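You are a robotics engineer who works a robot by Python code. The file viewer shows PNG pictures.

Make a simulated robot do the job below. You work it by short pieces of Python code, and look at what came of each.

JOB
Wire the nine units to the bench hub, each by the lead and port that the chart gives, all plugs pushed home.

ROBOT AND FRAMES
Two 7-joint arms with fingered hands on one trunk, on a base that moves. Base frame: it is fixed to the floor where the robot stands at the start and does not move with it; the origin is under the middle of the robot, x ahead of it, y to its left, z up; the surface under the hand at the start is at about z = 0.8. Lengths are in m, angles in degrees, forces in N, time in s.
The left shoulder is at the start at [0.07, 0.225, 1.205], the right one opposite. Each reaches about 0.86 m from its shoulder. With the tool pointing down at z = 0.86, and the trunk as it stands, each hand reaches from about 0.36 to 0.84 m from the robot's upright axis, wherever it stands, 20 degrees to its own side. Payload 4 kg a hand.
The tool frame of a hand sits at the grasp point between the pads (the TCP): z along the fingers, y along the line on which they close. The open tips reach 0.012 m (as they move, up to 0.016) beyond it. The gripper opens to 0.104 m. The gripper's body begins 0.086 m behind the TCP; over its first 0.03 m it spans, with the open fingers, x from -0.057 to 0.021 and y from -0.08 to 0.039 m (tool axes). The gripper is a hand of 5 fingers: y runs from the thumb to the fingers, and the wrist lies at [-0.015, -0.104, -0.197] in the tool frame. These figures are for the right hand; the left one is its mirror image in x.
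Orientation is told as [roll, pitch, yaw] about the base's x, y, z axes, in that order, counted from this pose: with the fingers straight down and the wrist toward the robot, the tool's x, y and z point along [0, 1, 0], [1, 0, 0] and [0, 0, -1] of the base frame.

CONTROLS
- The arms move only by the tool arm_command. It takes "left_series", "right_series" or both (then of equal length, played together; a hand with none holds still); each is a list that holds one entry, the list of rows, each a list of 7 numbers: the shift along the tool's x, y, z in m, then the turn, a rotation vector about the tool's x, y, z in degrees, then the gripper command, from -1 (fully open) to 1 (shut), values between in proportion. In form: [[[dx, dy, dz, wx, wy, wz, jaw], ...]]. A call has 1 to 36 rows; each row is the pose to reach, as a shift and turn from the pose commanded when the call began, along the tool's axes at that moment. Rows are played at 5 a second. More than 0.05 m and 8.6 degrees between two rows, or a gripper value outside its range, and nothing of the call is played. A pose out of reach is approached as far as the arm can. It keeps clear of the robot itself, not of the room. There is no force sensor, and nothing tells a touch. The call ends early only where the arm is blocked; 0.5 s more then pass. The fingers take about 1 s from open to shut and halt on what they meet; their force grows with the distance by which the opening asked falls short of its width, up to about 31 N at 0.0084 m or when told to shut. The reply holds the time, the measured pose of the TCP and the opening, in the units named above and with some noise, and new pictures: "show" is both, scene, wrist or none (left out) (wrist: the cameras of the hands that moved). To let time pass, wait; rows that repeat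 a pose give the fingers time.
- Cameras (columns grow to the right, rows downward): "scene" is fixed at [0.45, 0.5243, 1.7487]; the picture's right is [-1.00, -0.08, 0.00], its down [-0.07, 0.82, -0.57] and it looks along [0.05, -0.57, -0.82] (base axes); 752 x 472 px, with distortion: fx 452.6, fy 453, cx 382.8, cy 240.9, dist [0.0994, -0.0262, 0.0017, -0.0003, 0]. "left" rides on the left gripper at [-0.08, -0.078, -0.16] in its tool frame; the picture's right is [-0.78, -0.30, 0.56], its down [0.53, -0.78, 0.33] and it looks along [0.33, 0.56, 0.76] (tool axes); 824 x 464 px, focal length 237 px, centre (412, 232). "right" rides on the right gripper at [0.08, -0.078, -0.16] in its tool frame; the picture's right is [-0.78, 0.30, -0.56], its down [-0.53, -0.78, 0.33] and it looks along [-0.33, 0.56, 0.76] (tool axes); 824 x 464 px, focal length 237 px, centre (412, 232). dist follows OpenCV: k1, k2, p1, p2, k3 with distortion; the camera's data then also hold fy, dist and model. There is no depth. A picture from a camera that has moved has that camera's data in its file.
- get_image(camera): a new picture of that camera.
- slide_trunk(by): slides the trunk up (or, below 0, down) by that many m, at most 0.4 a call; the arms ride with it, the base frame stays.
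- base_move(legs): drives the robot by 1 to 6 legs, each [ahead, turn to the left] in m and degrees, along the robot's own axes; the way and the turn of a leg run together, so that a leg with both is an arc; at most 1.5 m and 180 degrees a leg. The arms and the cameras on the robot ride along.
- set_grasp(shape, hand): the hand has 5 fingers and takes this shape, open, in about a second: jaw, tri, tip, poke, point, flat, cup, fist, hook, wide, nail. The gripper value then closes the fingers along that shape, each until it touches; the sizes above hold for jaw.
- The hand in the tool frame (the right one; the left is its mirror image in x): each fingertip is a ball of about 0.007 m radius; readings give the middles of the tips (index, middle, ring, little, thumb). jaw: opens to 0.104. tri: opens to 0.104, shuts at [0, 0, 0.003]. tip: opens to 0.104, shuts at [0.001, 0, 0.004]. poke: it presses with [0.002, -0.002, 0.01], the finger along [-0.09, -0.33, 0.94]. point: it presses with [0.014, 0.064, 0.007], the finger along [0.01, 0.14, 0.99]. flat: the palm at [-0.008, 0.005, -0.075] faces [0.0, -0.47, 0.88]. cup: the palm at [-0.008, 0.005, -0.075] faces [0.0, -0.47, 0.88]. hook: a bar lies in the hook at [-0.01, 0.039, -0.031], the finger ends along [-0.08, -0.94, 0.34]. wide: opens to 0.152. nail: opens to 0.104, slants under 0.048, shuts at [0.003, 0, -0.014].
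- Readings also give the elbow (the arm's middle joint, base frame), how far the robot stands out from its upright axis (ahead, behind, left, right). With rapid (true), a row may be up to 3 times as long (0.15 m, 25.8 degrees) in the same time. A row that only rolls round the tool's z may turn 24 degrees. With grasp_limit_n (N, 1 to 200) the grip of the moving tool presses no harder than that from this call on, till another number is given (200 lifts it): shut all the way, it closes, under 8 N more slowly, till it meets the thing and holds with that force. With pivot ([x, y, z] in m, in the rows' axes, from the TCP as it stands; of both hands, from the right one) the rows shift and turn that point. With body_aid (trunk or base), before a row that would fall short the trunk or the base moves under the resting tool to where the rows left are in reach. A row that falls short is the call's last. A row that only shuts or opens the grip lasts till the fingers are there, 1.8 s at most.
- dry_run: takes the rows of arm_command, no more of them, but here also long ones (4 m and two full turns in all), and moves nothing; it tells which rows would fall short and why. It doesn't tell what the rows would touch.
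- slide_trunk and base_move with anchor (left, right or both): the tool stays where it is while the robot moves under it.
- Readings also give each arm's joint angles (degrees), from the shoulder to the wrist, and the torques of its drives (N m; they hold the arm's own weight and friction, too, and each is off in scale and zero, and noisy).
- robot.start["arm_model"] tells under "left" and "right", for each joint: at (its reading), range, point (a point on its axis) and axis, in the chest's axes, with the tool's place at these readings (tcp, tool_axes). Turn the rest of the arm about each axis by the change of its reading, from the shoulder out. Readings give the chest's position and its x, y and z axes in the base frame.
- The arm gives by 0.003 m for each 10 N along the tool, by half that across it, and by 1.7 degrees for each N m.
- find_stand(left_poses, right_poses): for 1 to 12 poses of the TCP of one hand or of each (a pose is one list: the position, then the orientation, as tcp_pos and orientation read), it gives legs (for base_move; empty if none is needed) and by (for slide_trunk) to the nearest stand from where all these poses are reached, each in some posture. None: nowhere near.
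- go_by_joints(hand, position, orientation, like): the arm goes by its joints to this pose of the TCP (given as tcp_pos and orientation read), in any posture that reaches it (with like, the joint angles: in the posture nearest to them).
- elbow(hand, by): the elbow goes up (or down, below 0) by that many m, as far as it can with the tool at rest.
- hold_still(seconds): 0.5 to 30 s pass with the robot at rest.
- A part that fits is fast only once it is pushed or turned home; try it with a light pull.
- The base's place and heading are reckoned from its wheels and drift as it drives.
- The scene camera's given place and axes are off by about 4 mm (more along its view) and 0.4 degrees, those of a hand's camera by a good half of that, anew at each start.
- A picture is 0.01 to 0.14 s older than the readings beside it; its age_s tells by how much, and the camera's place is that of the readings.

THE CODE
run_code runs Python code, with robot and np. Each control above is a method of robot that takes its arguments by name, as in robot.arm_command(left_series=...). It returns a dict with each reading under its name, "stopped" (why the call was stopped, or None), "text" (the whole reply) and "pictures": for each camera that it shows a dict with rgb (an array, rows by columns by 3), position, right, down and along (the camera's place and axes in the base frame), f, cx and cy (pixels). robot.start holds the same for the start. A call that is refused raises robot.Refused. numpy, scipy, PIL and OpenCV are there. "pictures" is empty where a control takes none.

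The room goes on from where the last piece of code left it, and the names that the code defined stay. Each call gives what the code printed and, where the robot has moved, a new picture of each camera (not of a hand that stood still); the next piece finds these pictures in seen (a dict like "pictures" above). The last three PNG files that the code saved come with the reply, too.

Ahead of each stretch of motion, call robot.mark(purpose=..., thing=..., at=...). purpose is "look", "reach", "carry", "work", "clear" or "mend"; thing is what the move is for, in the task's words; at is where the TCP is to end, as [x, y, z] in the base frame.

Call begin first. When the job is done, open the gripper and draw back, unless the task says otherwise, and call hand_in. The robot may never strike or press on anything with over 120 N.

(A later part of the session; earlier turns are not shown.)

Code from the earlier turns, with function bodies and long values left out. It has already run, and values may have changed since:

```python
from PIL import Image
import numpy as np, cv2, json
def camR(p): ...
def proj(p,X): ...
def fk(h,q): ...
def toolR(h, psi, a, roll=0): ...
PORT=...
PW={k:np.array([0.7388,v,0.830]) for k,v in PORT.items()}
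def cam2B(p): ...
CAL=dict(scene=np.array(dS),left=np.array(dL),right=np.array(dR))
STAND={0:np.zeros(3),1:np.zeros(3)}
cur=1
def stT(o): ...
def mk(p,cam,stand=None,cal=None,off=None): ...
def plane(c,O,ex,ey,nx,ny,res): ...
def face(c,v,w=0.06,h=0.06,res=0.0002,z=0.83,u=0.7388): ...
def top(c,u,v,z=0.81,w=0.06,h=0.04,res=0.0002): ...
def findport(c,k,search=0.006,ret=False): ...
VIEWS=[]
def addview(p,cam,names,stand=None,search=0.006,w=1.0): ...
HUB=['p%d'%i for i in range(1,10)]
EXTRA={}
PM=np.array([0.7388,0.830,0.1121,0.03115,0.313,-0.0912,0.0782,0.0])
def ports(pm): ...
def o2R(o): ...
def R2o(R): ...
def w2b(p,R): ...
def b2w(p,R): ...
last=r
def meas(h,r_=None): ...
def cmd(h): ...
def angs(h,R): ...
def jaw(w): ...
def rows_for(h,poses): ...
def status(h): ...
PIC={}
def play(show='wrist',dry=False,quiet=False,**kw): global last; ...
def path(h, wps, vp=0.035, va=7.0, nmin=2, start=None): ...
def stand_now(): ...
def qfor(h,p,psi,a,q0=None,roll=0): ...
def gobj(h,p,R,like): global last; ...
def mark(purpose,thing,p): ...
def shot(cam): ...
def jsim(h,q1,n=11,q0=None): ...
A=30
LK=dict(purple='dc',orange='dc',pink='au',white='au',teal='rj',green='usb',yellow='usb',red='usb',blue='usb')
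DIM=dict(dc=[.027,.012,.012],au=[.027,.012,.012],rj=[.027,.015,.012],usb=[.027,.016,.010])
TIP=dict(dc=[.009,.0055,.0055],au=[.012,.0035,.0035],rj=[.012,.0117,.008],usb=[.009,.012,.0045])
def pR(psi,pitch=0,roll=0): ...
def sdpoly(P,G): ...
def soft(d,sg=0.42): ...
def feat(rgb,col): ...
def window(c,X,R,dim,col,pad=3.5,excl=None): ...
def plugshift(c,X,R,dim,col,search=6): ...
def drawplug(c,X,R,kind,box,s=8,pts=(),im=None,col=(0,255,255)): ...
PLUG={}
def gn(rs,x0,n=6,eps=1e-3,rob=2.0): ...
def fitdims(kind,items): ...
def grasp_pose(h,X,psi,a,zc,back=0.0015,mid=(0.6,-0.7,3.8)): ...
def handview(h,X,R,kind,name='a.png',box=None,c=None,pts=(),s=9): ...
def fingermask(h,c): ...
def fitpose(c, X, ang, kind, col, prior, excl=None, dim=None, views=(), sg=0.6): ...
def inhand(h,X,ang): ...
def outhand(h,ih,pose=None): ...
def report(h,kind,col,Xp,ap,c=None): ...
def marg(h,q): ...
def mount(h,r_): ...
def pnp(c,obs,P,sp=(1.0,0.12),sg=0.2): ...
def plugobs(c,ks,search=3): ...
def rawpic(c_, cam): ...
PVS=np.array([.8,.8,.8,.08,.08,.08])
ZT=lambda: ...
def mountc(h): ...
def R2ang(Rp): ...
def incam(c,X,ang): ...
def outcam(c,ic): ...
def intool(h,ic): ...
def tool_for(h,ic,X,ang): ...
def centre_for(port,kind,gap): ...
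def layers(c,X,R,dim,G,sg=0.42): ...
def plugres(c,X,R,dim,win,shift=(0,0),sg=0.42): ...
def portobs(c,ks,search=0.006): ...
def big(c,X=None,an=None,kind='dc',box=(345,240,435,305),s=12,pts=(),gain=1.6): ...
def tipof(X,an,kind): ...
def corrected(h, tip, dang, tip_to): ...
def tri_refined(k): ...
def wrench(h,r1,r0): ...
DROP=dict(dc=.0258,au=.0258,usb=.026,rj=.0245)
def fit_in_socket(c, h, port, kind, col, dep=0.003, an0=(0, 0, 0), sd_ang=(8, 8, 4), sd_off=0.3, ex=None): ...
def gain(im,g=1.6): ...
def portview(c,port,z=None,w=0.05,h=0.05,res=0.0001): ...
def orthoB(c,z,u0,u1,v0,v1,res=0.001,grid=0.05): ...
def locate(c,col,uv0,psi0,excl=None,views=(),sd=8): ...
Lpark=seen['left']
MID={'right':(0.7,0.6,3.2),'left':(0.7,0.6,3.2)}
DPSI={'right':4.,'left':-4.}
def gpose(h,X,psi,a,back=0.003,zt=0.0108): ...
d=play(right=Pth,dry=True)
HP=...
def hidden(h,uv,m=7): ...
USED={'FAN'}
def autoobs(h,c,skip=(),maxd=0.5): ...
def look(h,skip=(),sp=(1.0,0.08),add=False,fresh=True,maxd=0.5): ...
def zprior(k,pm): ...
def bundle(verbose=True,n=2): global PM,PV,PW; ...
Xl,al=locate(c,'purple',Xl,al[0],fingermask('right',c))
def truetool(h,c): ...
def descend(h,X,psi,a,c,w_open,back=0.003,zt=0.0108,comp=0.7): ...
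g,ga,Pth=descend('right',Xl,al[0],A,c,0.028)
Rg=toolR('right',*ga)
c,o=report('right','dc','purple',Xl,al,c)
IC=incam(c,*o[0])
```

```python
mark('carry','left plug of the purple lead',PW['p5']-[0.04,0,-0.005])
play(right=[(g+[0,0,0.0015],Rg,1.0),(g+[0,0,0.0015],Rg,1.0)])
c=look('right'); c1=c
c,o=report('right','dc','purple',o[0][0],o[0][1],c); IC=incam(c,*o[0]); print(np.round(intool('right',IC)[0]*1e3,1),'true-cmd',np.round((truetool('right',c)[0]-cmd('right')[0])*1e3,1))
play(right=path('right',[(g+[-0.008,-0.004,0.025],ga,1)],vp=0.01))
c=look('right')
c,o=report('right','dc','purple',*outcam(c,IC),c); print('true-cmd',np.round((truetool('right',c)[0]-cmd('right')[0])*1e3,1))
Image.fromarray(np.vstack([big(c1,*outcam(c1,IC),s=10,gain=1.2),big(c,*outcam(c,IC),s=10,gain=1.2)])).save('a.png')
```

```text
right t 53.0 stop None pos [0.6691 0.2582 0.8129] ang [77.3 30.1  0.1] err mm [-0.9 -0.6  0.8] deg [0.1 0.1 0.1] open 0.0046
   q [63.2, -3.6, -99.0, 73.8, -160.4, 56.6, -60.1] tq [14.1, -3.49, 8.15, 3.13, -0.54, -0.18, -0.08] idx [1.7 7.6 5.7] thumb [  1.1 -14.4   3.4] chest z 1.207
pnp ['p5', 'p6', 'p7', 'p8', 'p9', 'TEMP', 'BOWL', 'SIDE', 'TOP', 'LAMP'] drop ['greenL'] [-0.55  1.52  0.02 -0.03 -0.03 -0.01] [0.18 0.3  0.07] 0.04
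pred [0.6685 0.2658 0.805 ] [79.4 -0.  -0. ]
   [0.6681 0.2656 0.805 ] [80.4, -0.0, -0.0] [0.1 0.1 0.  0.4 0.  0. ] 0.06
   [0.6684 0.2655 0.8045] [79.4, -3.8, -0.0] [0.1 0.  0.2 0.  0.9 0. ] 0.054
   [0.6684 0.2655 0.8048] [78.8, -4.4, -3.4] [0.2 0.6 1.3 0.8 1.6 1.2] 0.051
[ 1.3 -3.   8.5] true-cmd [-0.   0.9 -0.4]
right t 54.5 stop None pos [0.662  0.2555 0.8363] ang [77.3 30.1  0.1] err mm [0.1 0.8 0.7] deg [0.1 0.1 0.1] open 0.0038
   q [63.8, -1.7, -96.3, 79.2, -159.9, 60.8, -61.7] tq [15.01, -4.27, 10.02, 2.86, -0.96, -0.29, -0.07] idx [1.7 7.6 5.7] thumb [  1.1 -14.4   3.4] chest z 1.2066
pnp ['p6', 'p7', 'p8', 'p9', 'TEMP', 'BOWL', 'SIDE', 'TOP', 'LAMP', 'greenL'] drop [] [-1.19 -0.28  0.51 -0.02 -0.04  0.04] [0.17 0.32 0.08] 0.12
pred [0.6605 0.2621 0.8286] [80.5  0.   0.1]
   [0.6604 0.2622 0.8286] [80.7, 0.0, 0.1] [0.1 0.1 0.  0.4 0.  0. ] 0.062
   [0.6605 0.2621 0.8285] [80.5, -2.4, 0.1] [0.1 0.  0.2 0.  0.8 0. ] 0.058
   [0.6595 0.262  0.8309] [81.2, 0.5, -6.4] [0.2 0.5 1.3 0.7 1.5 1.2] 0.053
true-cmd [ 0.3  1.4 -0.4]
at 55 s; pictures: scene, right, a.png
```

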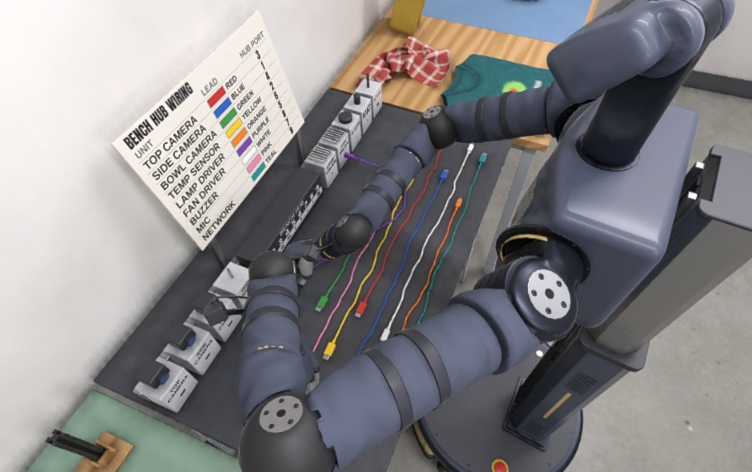

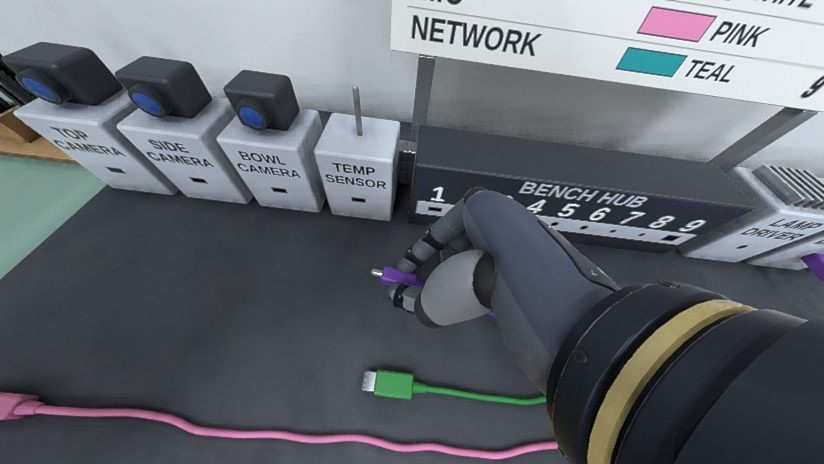

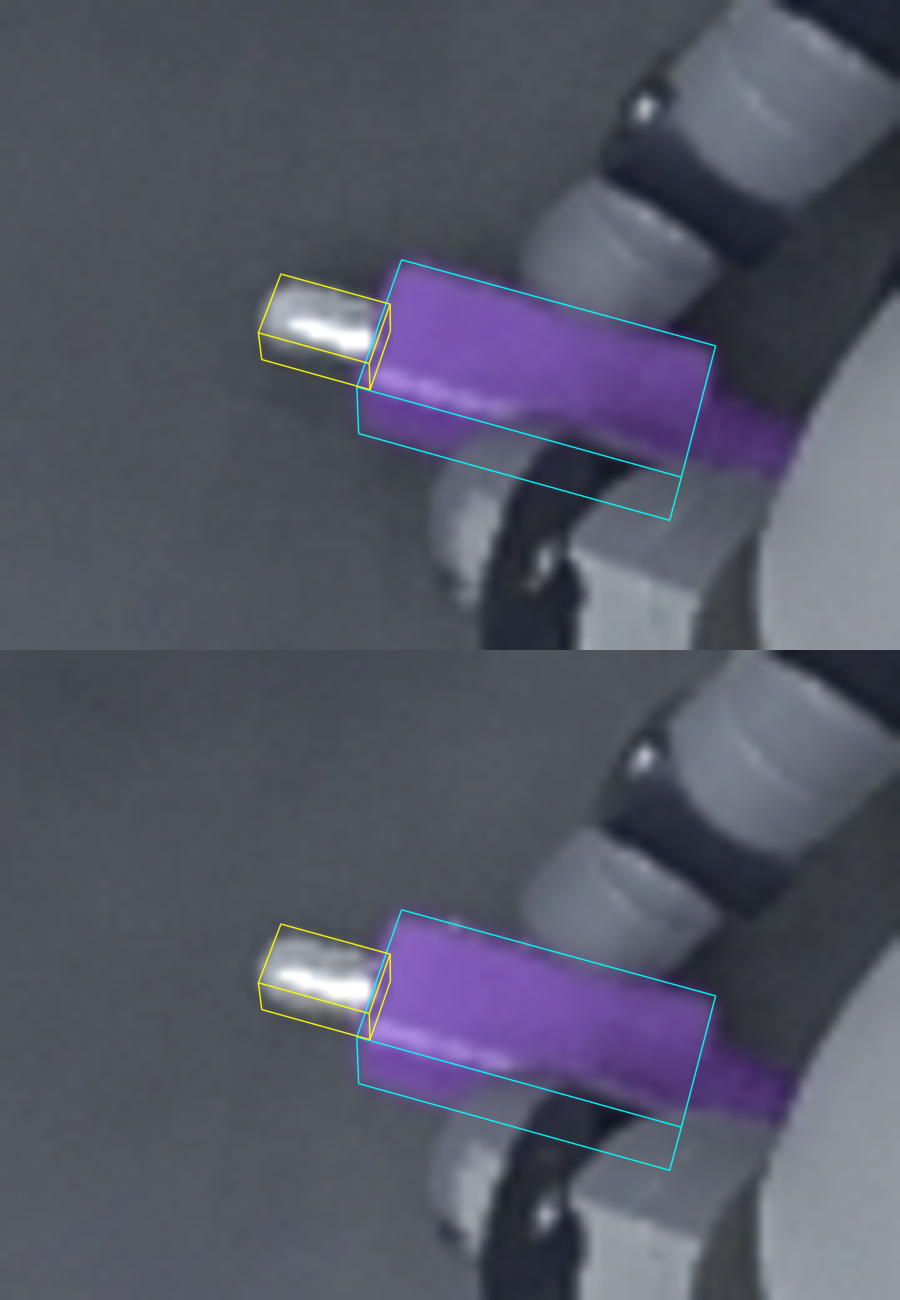

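```python
def carry_path(h,IC,port,kind,vias,gap=0.010,roll=0,vp=0.025):
    pt,at=tool_for(h,IC,centre_for(port,kind,gap),(0,0,roll)); fin,_=tool_for(h,IC,centre_for(port,kind,-0.020),(0,0,roll))
    Pth=path(h,[(p_,a_,1) for p_,a_ in vias]+[(pt+[-0.025,0,0.004],at,1),(pt,at,1)],vp=vp,va=6)
    d=play(**{h:Pth+[(fin,toolR(h,*at),1)]},dry=True); print(np.round(pt,4),np.round(at,1)); return Pth,d
for ro in(0,6,12):
    Pth,d=carry_path('right',IC,'p5','dc',[((0.625,0.19,0.86),(45,A,ro/2))],roll=ro)
```

```text
17 rows: every row is in reach
right fingertips at the last pose, as now bent (base frame): [[0.729, -0.137, 0.834], [0.695, -0.113, 0.885], [0.679, -0.103, 0.881], [0.667, -0.099, 0.88], [0.735, -0.116, 0.836]]
[0.6997 0.1071 0.8375] [-3.2 30.1  0.1]
17 rows: every row is in reach
right fingertips at the last pose, as now bent (base frame): [[0.729, -0.137, 0.833], [0.693, -0.118, 0.884], [0.678, -0.108, 0.882], [0.666, -0.104, 0.88], [0.735, -0.116, 0.837]]
[0.6997 0.1065 0.8372] [-3.2 29.8  6.1]
18 rows: every row is in reach
right fingertips at the last pose, as now bent (base frame): [[0.729, -0.137, 0.832], [0.691, -0.123, 0.884], [0.676, -0.113, 0.881], [0.664, -0.108, 0.88], [0.735, -0.117, 0.838]]
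[0.6997 0.1058 0.8368] [-3.2 29.5 12.1]
at 55 s; pictures: scene
```

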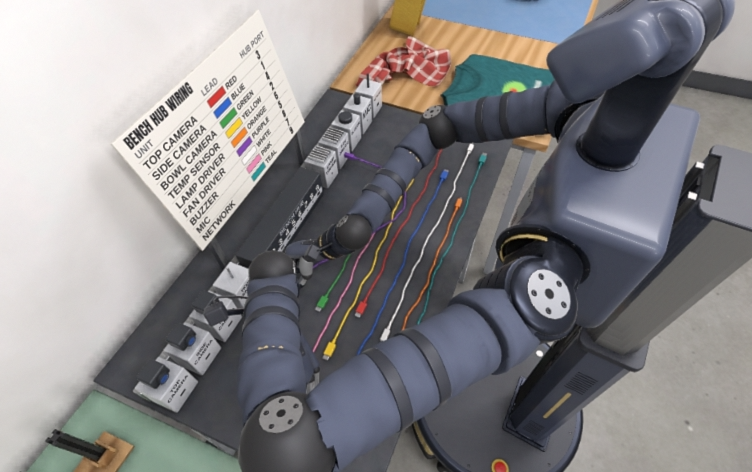

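```python
Pth,d=carry_path('right',IC,'p5','dc',[((0.625,0.19,0.86),(45,A,0))],gap=0.008)
play(right=Pth)
def aim(h,IC,port,kind,col,c=None,skip=(),name='a.png',add=False):
    c=c or look(h,skip=skip,add=add); Xp,ap=outcam(c,IC); ex=fingermask(h,c); out=[]
    for pr in([3,2,0.01,10,0.01,0.01],[3,0.6,0.6,4,2.5,2]):
        X_,an_,sd,rms=fitpose(c,Xp,ap,kind,col,pr,ex); out.append((X_,an_))
        print('  tip-port',np.round((tipof(X_,an_,kind)-PW[port])*1e3,1),'ang',np.round(an_,1).tolist(),'shift',np.round((X_-Xp)*1e3,1),round(rms,3))
    print('  pred tip-port',np.round((tipof(Xp,ap,kind)-PW[port])*1e3,1),np.round(ap,1).tolist(),'true-cmd',np.round((truetool(h,c)[0]-cmd(h)[0])*1e3,1))
    box=(340,235,435,305) if h=='right' else (389,235,484,305)
    Image.fromarray(np.vstack([big(c,box=box,s=11),big(c,*out[0],kind,box=box,s=11,pts=[PW[port],tipof(*out[0],kind)])])).save(name)
    return c,out
c,o=aim('right',IC,'p5','dc','purple',add=True); TQ0=last
```

```text
17 rows: every row is in reach
right fingertips at the last pose, as now bent (base frame): [[0.729, -0.137, 0.834], [0.695, -0.113, 0.885], [0.679, -0.103, 0.881], [0.667, -0.099, 0.88], [0.735, -0.116, 0.836]]
[0.7017 0.1071 0.8375] [-3.2 30.1  0.1]
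right t 58.2 stop None pos [0.7023 0.1077 0.8379] ang [-2.9 30.  -0.1] err mm [0.6 0.6 0.4] deg [-0.2  0.2  0.2] open 0.0044
   q [66.3, -15.0, -96.4, 53.9, -145.8, 105.1, -10.3] tq [15.65, -3.92, 6.67, 2.44, -1.07, 0.43, 0.02] idx [1.6 8.3 4.9] thumb [  1.1 -14.4   3.4] chest z 1.2052
pnp ['p2', 'p3', 'p5', 'p6', 'p7', 'p8', 'p9', 'pinkR'] drop ['BUZZ', 'p4', 'LAMP'] [ 1.24 -0.19  0.44 -0.06 -0.05  0.08] [0.23 0.3  0.16] 0.14
  tip-port [-8.1 -0.6 -0.5] ang [-3.3, 0.0, -0.1] shift [-0.1 -0.2 -0. ] 0.065
  tip-port [-7.9  0.1  0.7] ang [-1.4, 3.9, 2.9] shift [ 0.1 -0.3 -0.3] 0.06
  pred tip-port [-8.   1.1 -0.5] [0.3, 0.0, -0.1] true-cmd [ 0.   0.9 -0.5]
at 58 s; pictures: scene, right, a.png
```

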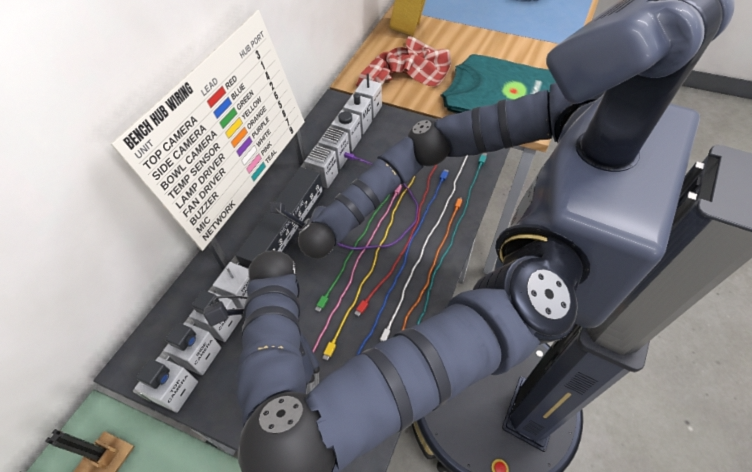

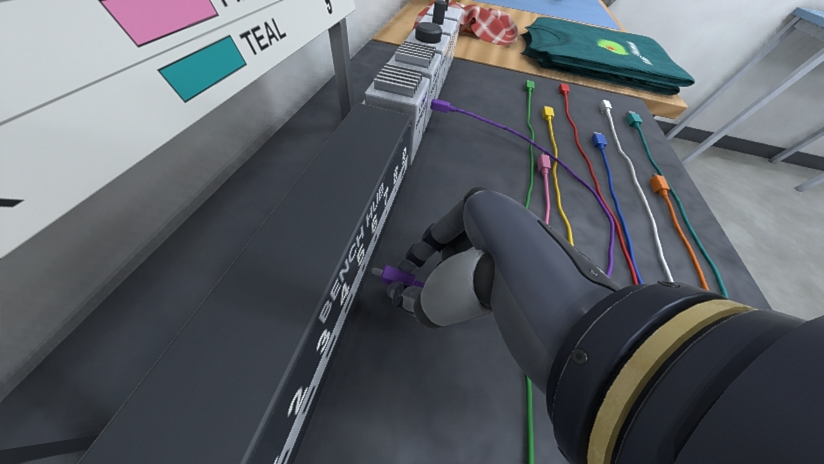

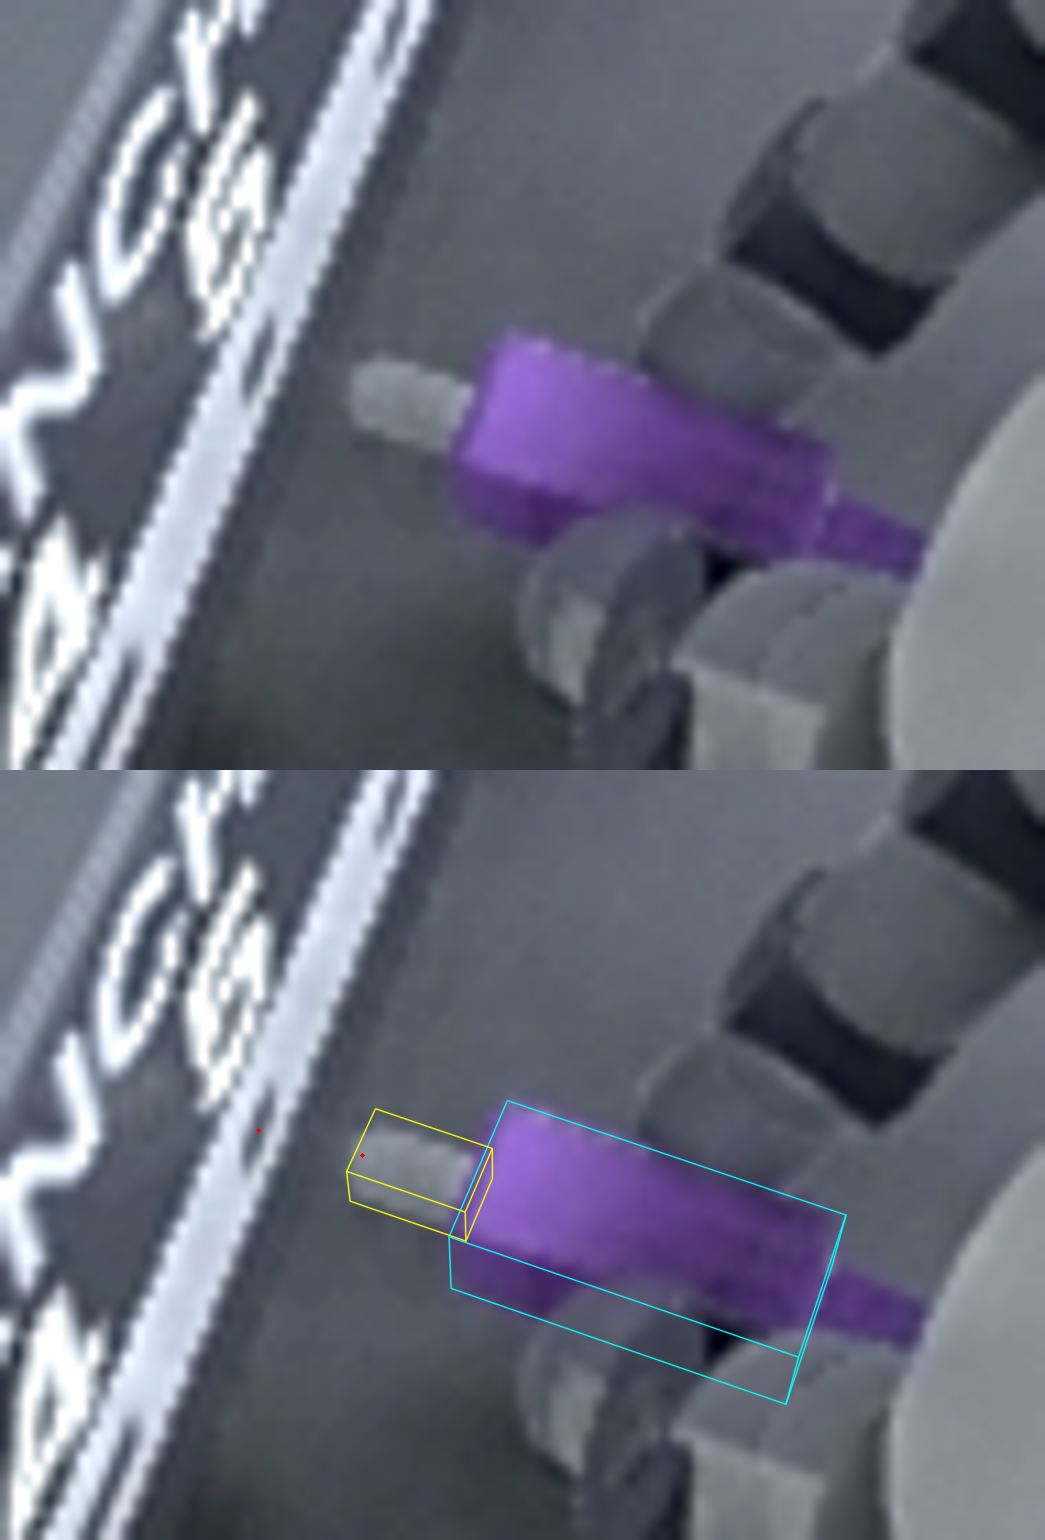

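```python
def feed(h,tip,dang,port,depths):
    Pth=[]
    for d_ in depths:
        pt,at=corrected(h,tip,dang,PW[port]+[d_,0,0]); Pth.append((pt,toolR(h,*at),1))
    return Pth
def sockview(h,port,kind,col,dep,c=None,name='a.png',sd_ang=(8,8,4)):
    c=c or look(h,skip=(port,)); Xs,as_,dep=fit_in_socket(c,h,port,kind,col,dep=dep,sd_ang=sd_ang); print('force',wrench(h,last,TQ0)[0],'true-cmd',np.round((truetool(h,c)[0]-cmd(h)[0])*1e3,1))
    box=(350,240,435,305) if h=='right' else (389,240,474,305)
    a_=np.vstack([big(c,box=box,s=8),big(c,Xs,as_,kind,box=box,s=8,pts=[PW[port]])]); b_=cv2.resize(portview(c,port),(1040,1040),interpolation=cv2.INTER_CUBIC)
    Image.fromarray(np.hstack([a_,b_])).save(name); return c,Xs,as_,dep
tp=(tipof(*o[0],'dc')+tipof(*o[1],'dc'))/2+[0.0005,0.0004,0]
mark('work','left plug of the purple lead into hub port 5',PW['p5']-[0.017,0,-0.006])
play(right=feed('right',tp,(2,-1.5,0),'p5',[-0.004,-0.001,0.003,0.008]))
c,Xs,as_,dep=sockview('right','p5','dc','purple',0.003)
```

```text
right t 59.5 stop None pos [0.7144 0.107  0.8384] ang [-1.3 28.4  0. ] err mm [-3.1  1.   0.2] deg [-0.   0.2 -0.2] open 0.0043
   q [67.3, -15.7, -96.2, 50.2, -144.8, 102.2, -14.5] tq [17.41, -3.41, 6.49, 1.64, -2.2, -0.27, 0.09] idx [1.6 8.3 4.9] thumb [  0.5 -13.2   2.5] chest z 1.2055
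pnp ['p2', 'p3', 'p4', 'p6', 'p7', 'p8'] drop ['pinkR', 'p9'] [-0.52 -0.1  -3.17  0.04 -0.08 -0.12] [0.29 0.3  0.2 ] 0.12
socket fit: depth 3.3 of 9.5 off [-0.9  0.2] yaw,pitch,roll [1.5 1.1 1.1] sd [0.1 0.2 0.3 0.6 1.2 1.4] rms 0.074
force [-5.9 -0.6  0.3] true-cmd [-2.5  1.2  1.8]
at 59 s; pictures: scene, right, a.png
```

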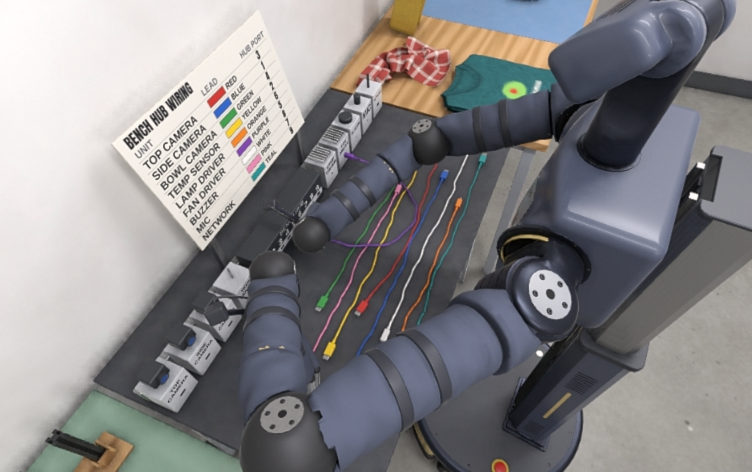

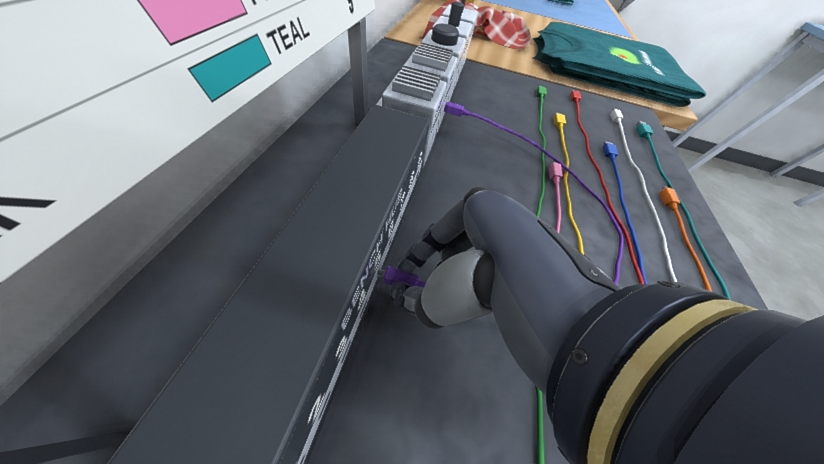

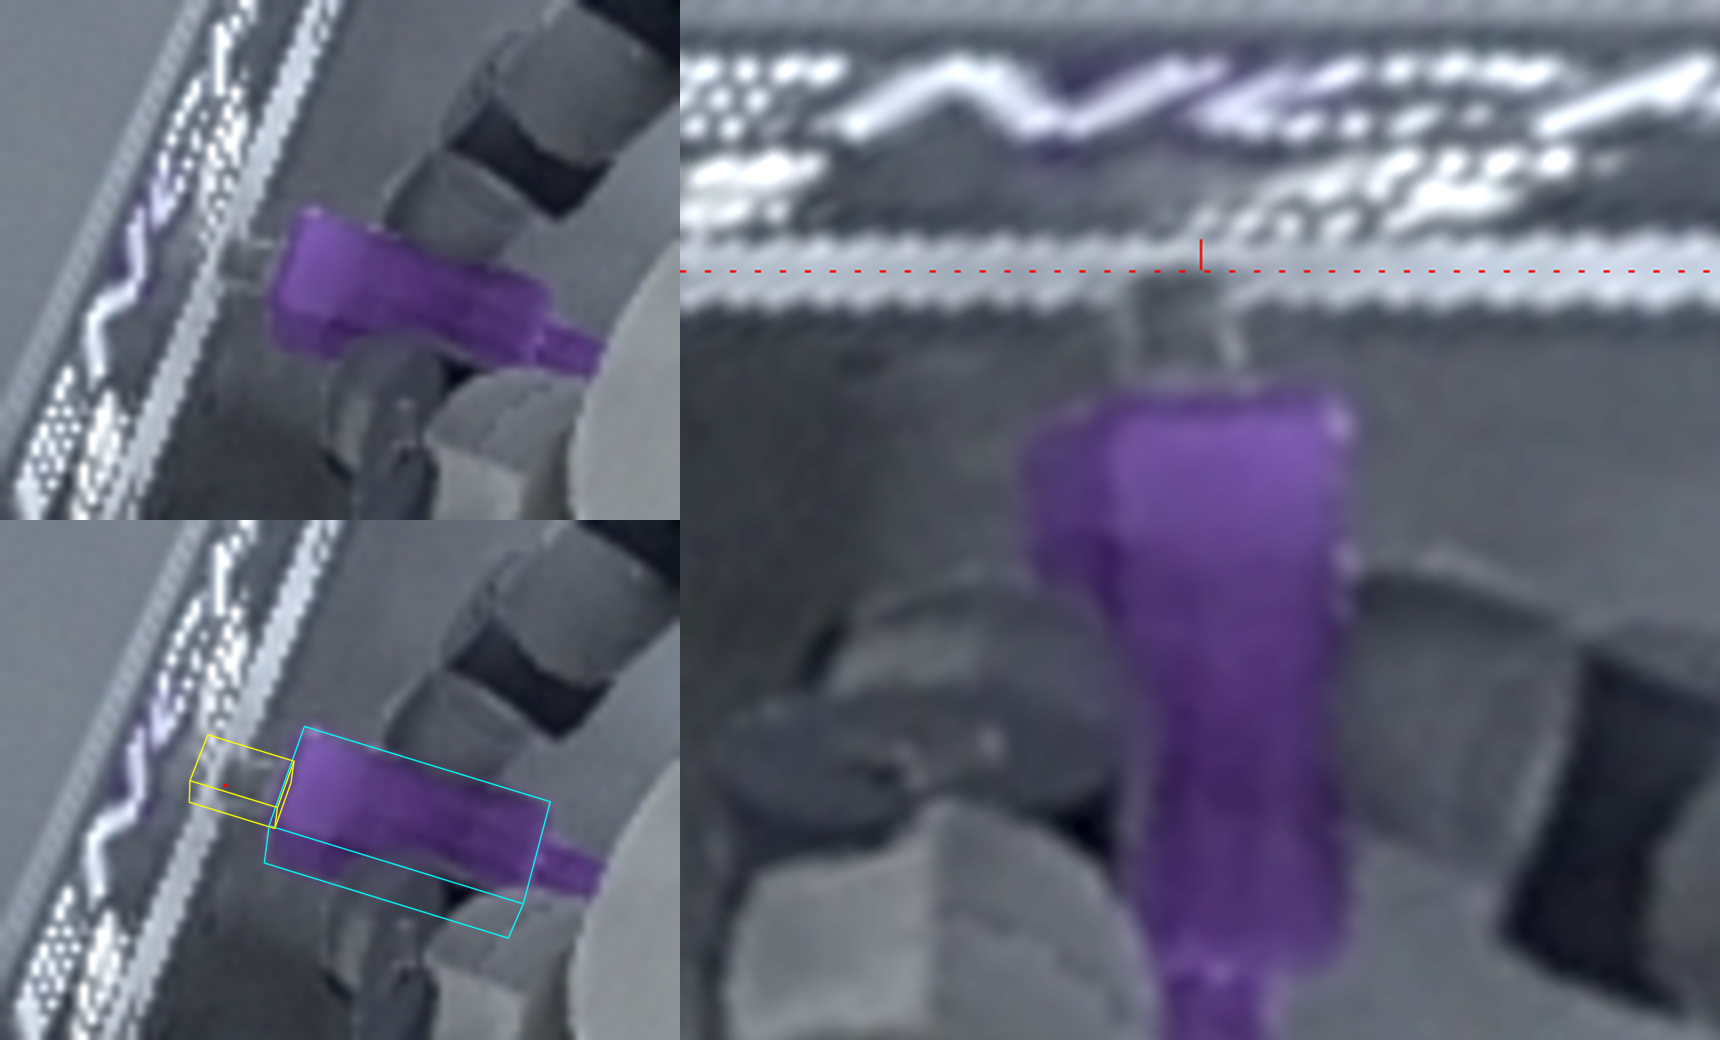

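```python
p0,R0_=cmd('right')
play(right=[(p0+[d_,0,0],R0_,1) for d_ in(0.005,0.009,0.012)],grasp_limit_n=15)
c=look('right',skip=HUB+['LAMP','BUZZ','MIC','NET','pinkR'],maxd=0.6)
c,Xs,as_,dep=sockview('right','p5','dc','purple',0.009,c=c,sd_ang=(3,3,3))
```

```text
right t 60.6 stop None pos [0.724  0.1067 0.8387] ang [-1.5 28.1  0.1] err mm [-5.5  0.7  0.5] deg [ 0.1  0.5 -0.4] open 0.0038
   q [67.6, -17.3, -96.2, 45.9, -144.5, 100.2, -16.4] tq [19.53, -3.27, 6.16, 0.22, -4.2, -1.43, 0.21] idx [2.1 7.5 5.9] thumb [ -2.3 -11.5   2.7] chest z 1.206
pnp ['yellowR', 'blueR', 'orangeR'] drop [] [ 0.51  0.91  0.69 -0.01 -0.    0.08] [0.7  0.63 0.68] 0.15
socket fit: depth 8.8 of 9.5 off [-0.2  0.1] yaw,pitch,roll [ 6.3  1.6 -9.2] sd [0.1 0.2 0.3 0.7 1.4 1.7] rms 0.119
force [-15.6  -1.4   0.5] true-cmd [-6.2  0.9  0.3]
at 61 s; pictures: scene, right, a.png
```

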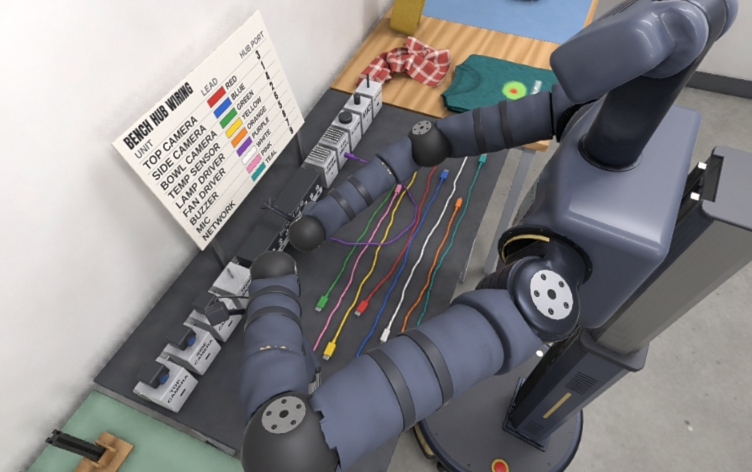

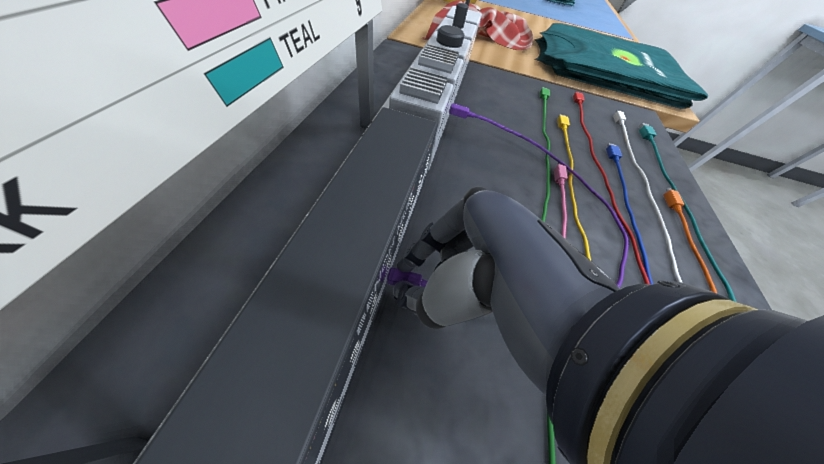

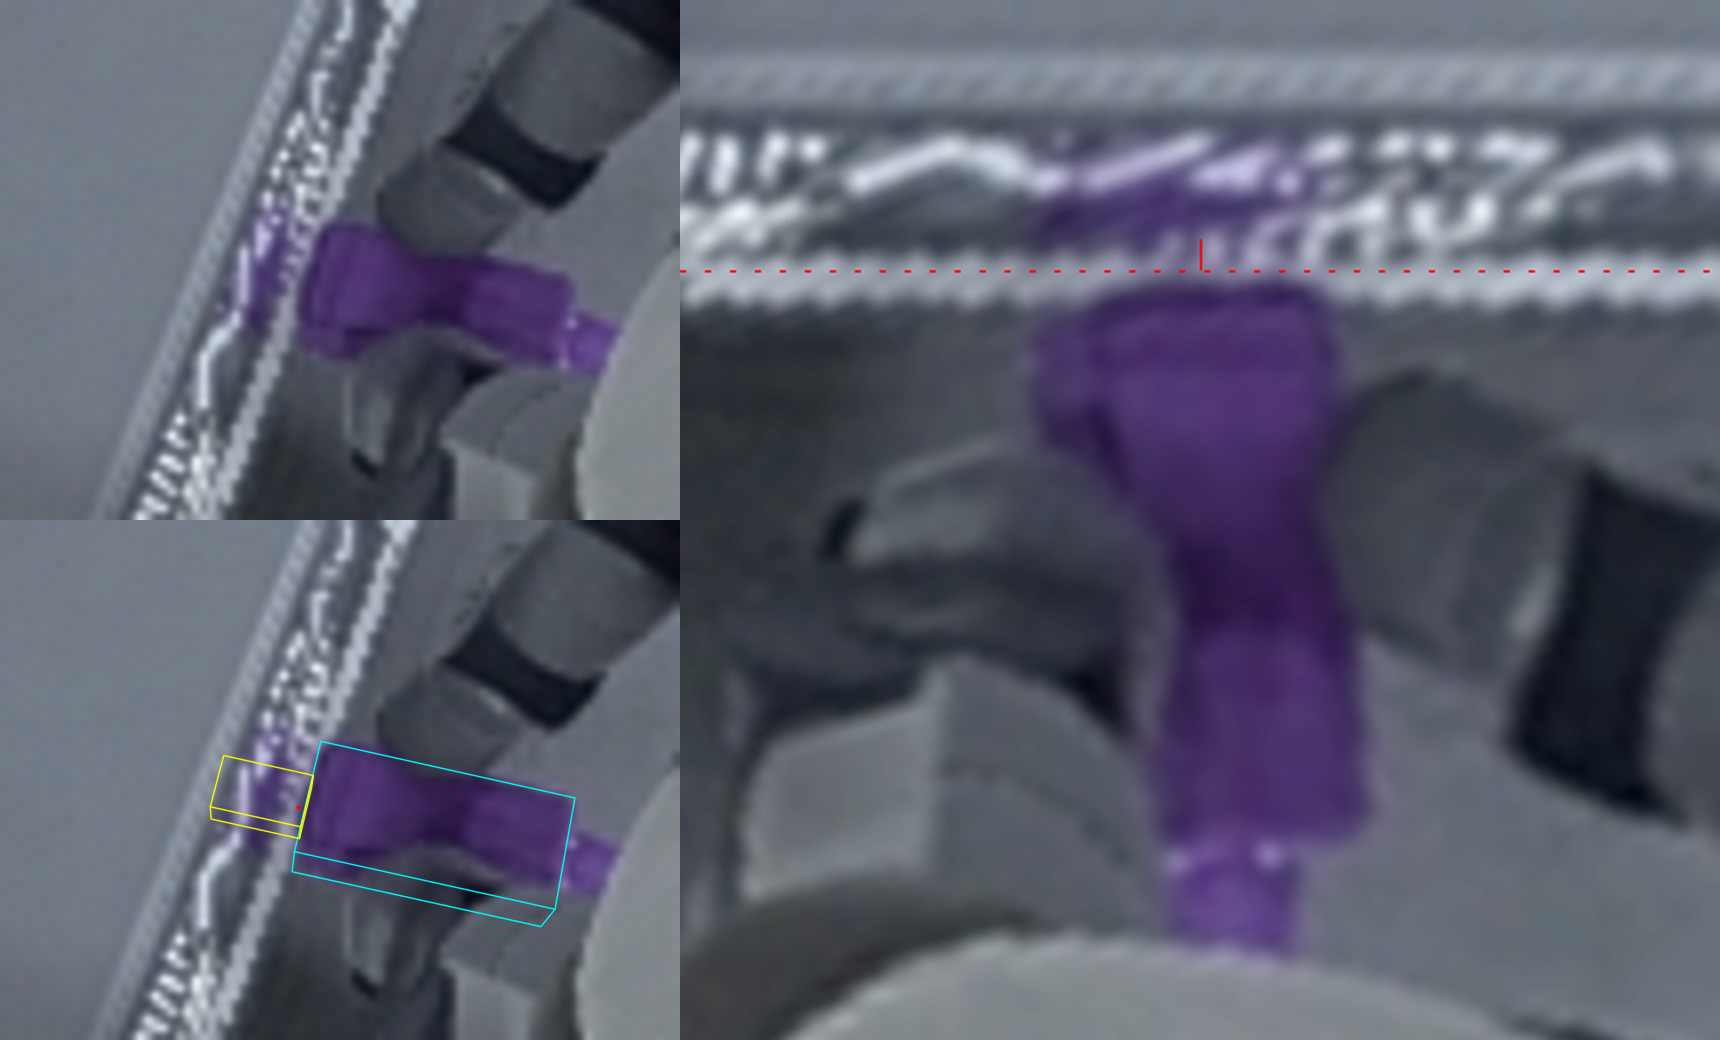

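```python
p0,R0_=cmd('right')
play(right=[(p0+[0.001,0.002,0],R0_,1),(p0+[0.001,0.002,0],R0_,1),(p0+[-0.004,0.001,0],R0_,1),(p0+[-0.009,0.0005,0],R0_,1)])
c=look('right',skip=HUB+['LAMP','BUZZ','MIC','NET','pinkR'],maxd=0.6)
c,Xs,as_,dep=sockview('right','p5','dc','purple',0.009,c=c,sd_ang=(3,3,3))
```

```text
right t 61.6 stop None pos [0.7217 0.1075 0.8384] ang [-1.2 28.5  0.1] err mm [1.3 1.  0.2] deg [ 0.1  0.1 -0.1] open 0.003
   q [67.5, -16.4, -96.4, 48.3, -144.6, 101.2, -15.1] tq [15.84, -4.72, 6.02, 1.25, -1.62, 0.25, 0.07] idx [3.1 8.2 5.3] thumb [  0.9 -12.6   3.7] chest z 1.2072
pnp ['yellowR', 'blueR', 'orangeR'] drop [] [-0.35 -0.15 -0.2   0.01 -0.01 -0.02] [0.69 0.61 0.66] 0.13
socket fit: depth 7.8 of 9.5 off [-0.4  0.1] yaw,pitch,roll [ -8.7 -18.    0.2] sd [0.3 0.2 0.3 1.1 2.1 1.5] rms 0.165
force [-2.8  0.5  0.6] true-cmd [-0.   0.2 -1.7]
at 62 s; pictures: scene, a.png
```

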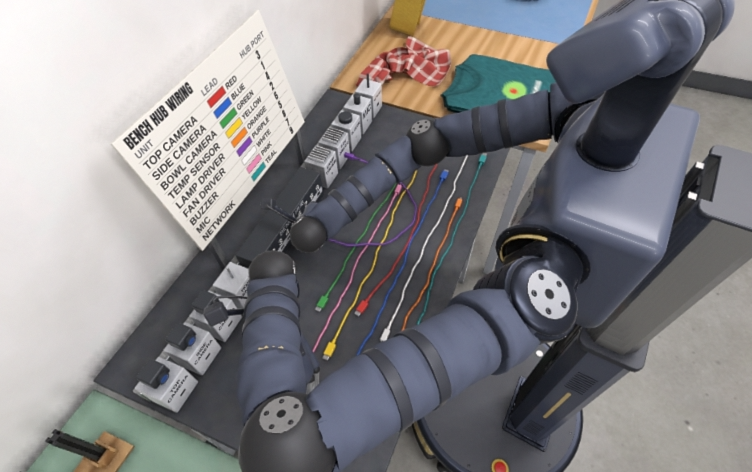

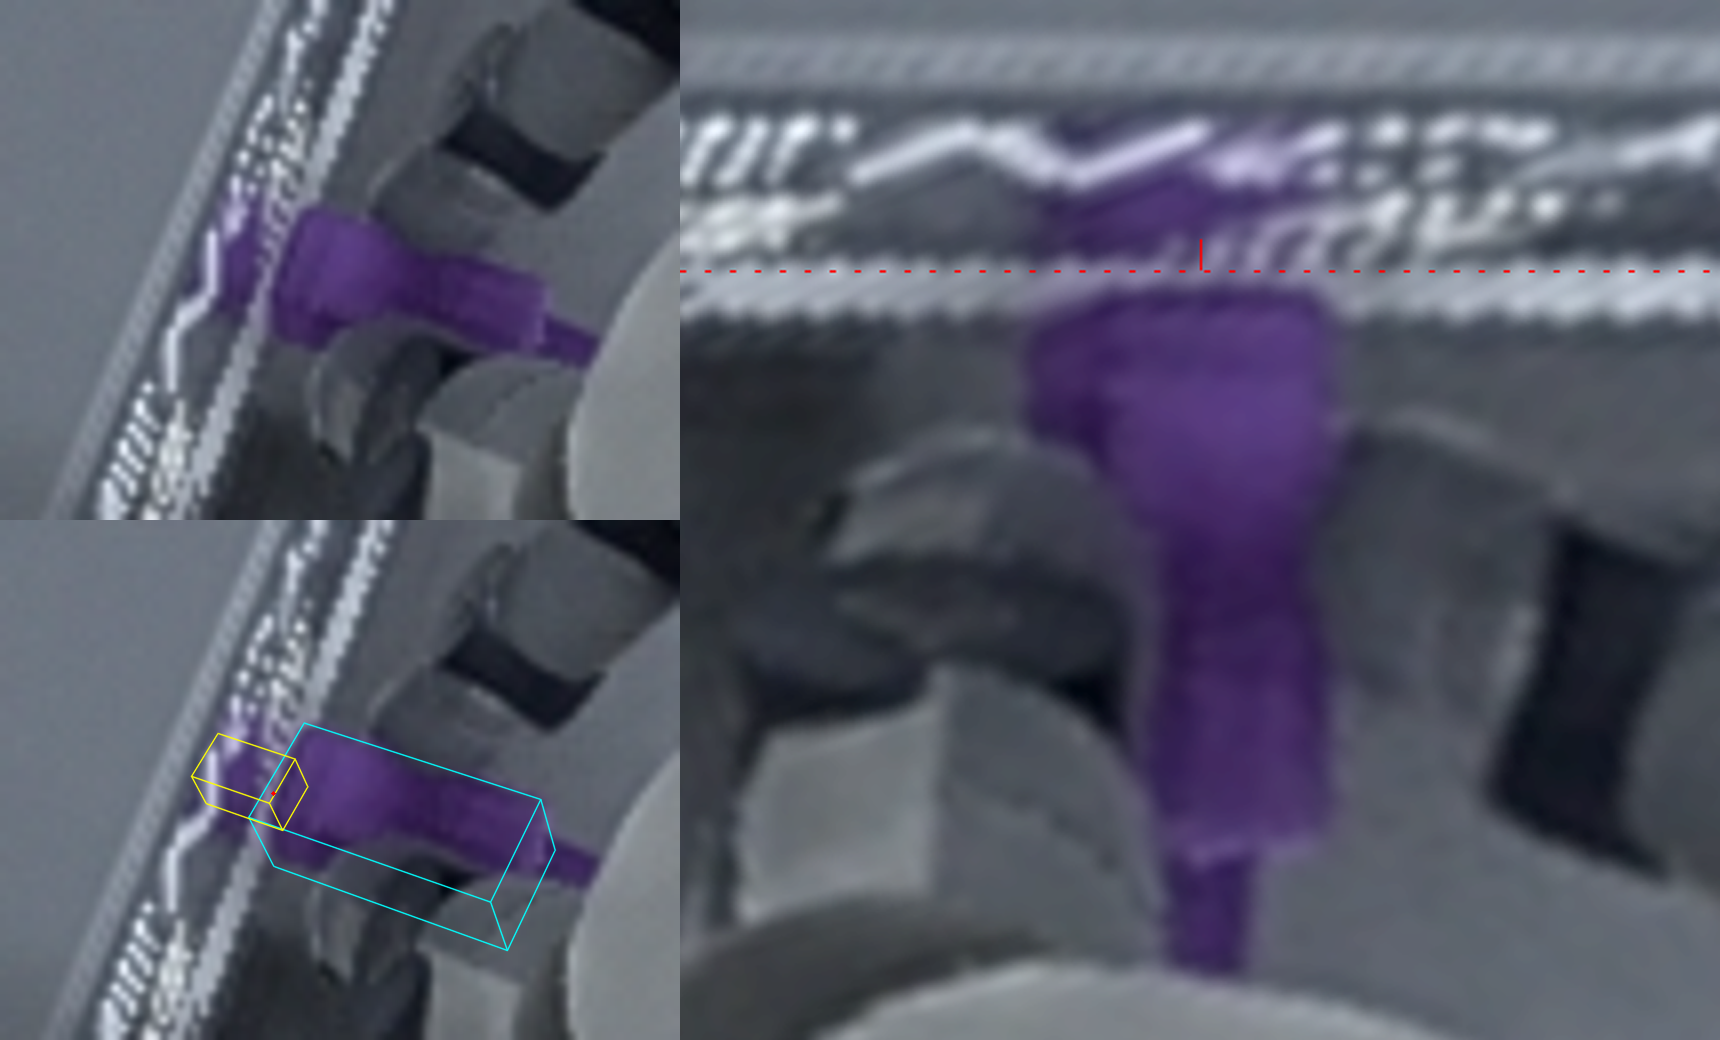

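```python
USED.add('p5')
def release(h,thing,to,pull=0.0025,w=0.022,vias=(),vp=0.03,wend=0.026):
    p0,R0_=cmd(h); a0=angs(h,R0_)
    if pull: play(**{h:[(p0-[pull,0,0],R0_,1)]},show='none'); print('pull force',wrench(h,last,TQ0)[0])
    mark('clear',thing,to[0])
    Pth=[(p0,R0_,jaw(w))]+path(h,[(p0+[-0.008,0,0.022],a0,jaw(w))]+[(p_,a_,jaw(wend)) for p_,a_ in vias]+[(to[0],to[1],jaw(wend))],vp=vp,start=(p0,R0_,jaw(w)))
    return Pth
Pth=release('right','left plug of the purple lead',((0.58,-0.16,0.93),(5,A)),vias=[((0.66,0.07,0.91),(0,A))])
d=play(right=Pth,dry=True)
if 'every row' in d['text']: play(right=Pth)
c=look('right',add=True); cs=shot('scene')
Image.fromarray(orthoB(cs,0.805,0.3,0.8,-0.45,0.6,0.0007)).save('a.png')
Image.fromarray(np.hstack([portview(c,'FAN'),portview(cs,'FAN'),portview(cs,'p5')])).save('b.png')
```

```text
right t 62.3 stop None pos [0.719  0.1077 0.8386] ang [-1.3 28.6  0.1] err mm [1.1 1.2 0.4] deg [ 0.1  0.  -0.2] open 0.0056
   q [67.4, -16.2, -96.5, 48.9, -144.7, 101.5, -14.7] tq [14.58, -5.17, 6.38, 2.15, -0.43, 0.44, -0.1] idx [1.2 6.7 3.5] thumb [  1.3 -13.9   3. ] chest z 1.2072
pull force [ 1.6 -0.2  1.9]
15 rows: every row is in reach
right fingertips at the last pose, as now bent (base frame): [[0.504, -0.342, 0.927], [0.467, -0.324, 0.977], [0.45, -0.318, 0.975], [0.437, -0.314, 0.973], [0.508, -0.322, 0.928]]
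right t 65.7 stop None pos [ 0.5816 -0.1592  0.9294] ang [ 5.1 29.8  0.3] err mm [ 1.6  0.8 -0.6] deg [0.3 0.2 0.1] open 0.0248
   q [101.5, 35.2, -126.6, 126.9, -130.1, 97.0, 7.7] tq [12.82, -1.28, 7.46, 1.04, -0.75, 0.61, -0.02] idx [-0.2 19.9  4.4] thumb [  0.2 -21.4   3.1] chest z 1.2053
pnp ['p8', 'p9', 'LAMP', 'BUZZ', 'MIC', 'NET'] drop [] [ 0.89 -0.17 -1.01  0.01  0.03  0.02] [0.42 0.43 0.25] 0.05
at 66 s; pictures: scene, right, a.png, b.png
```

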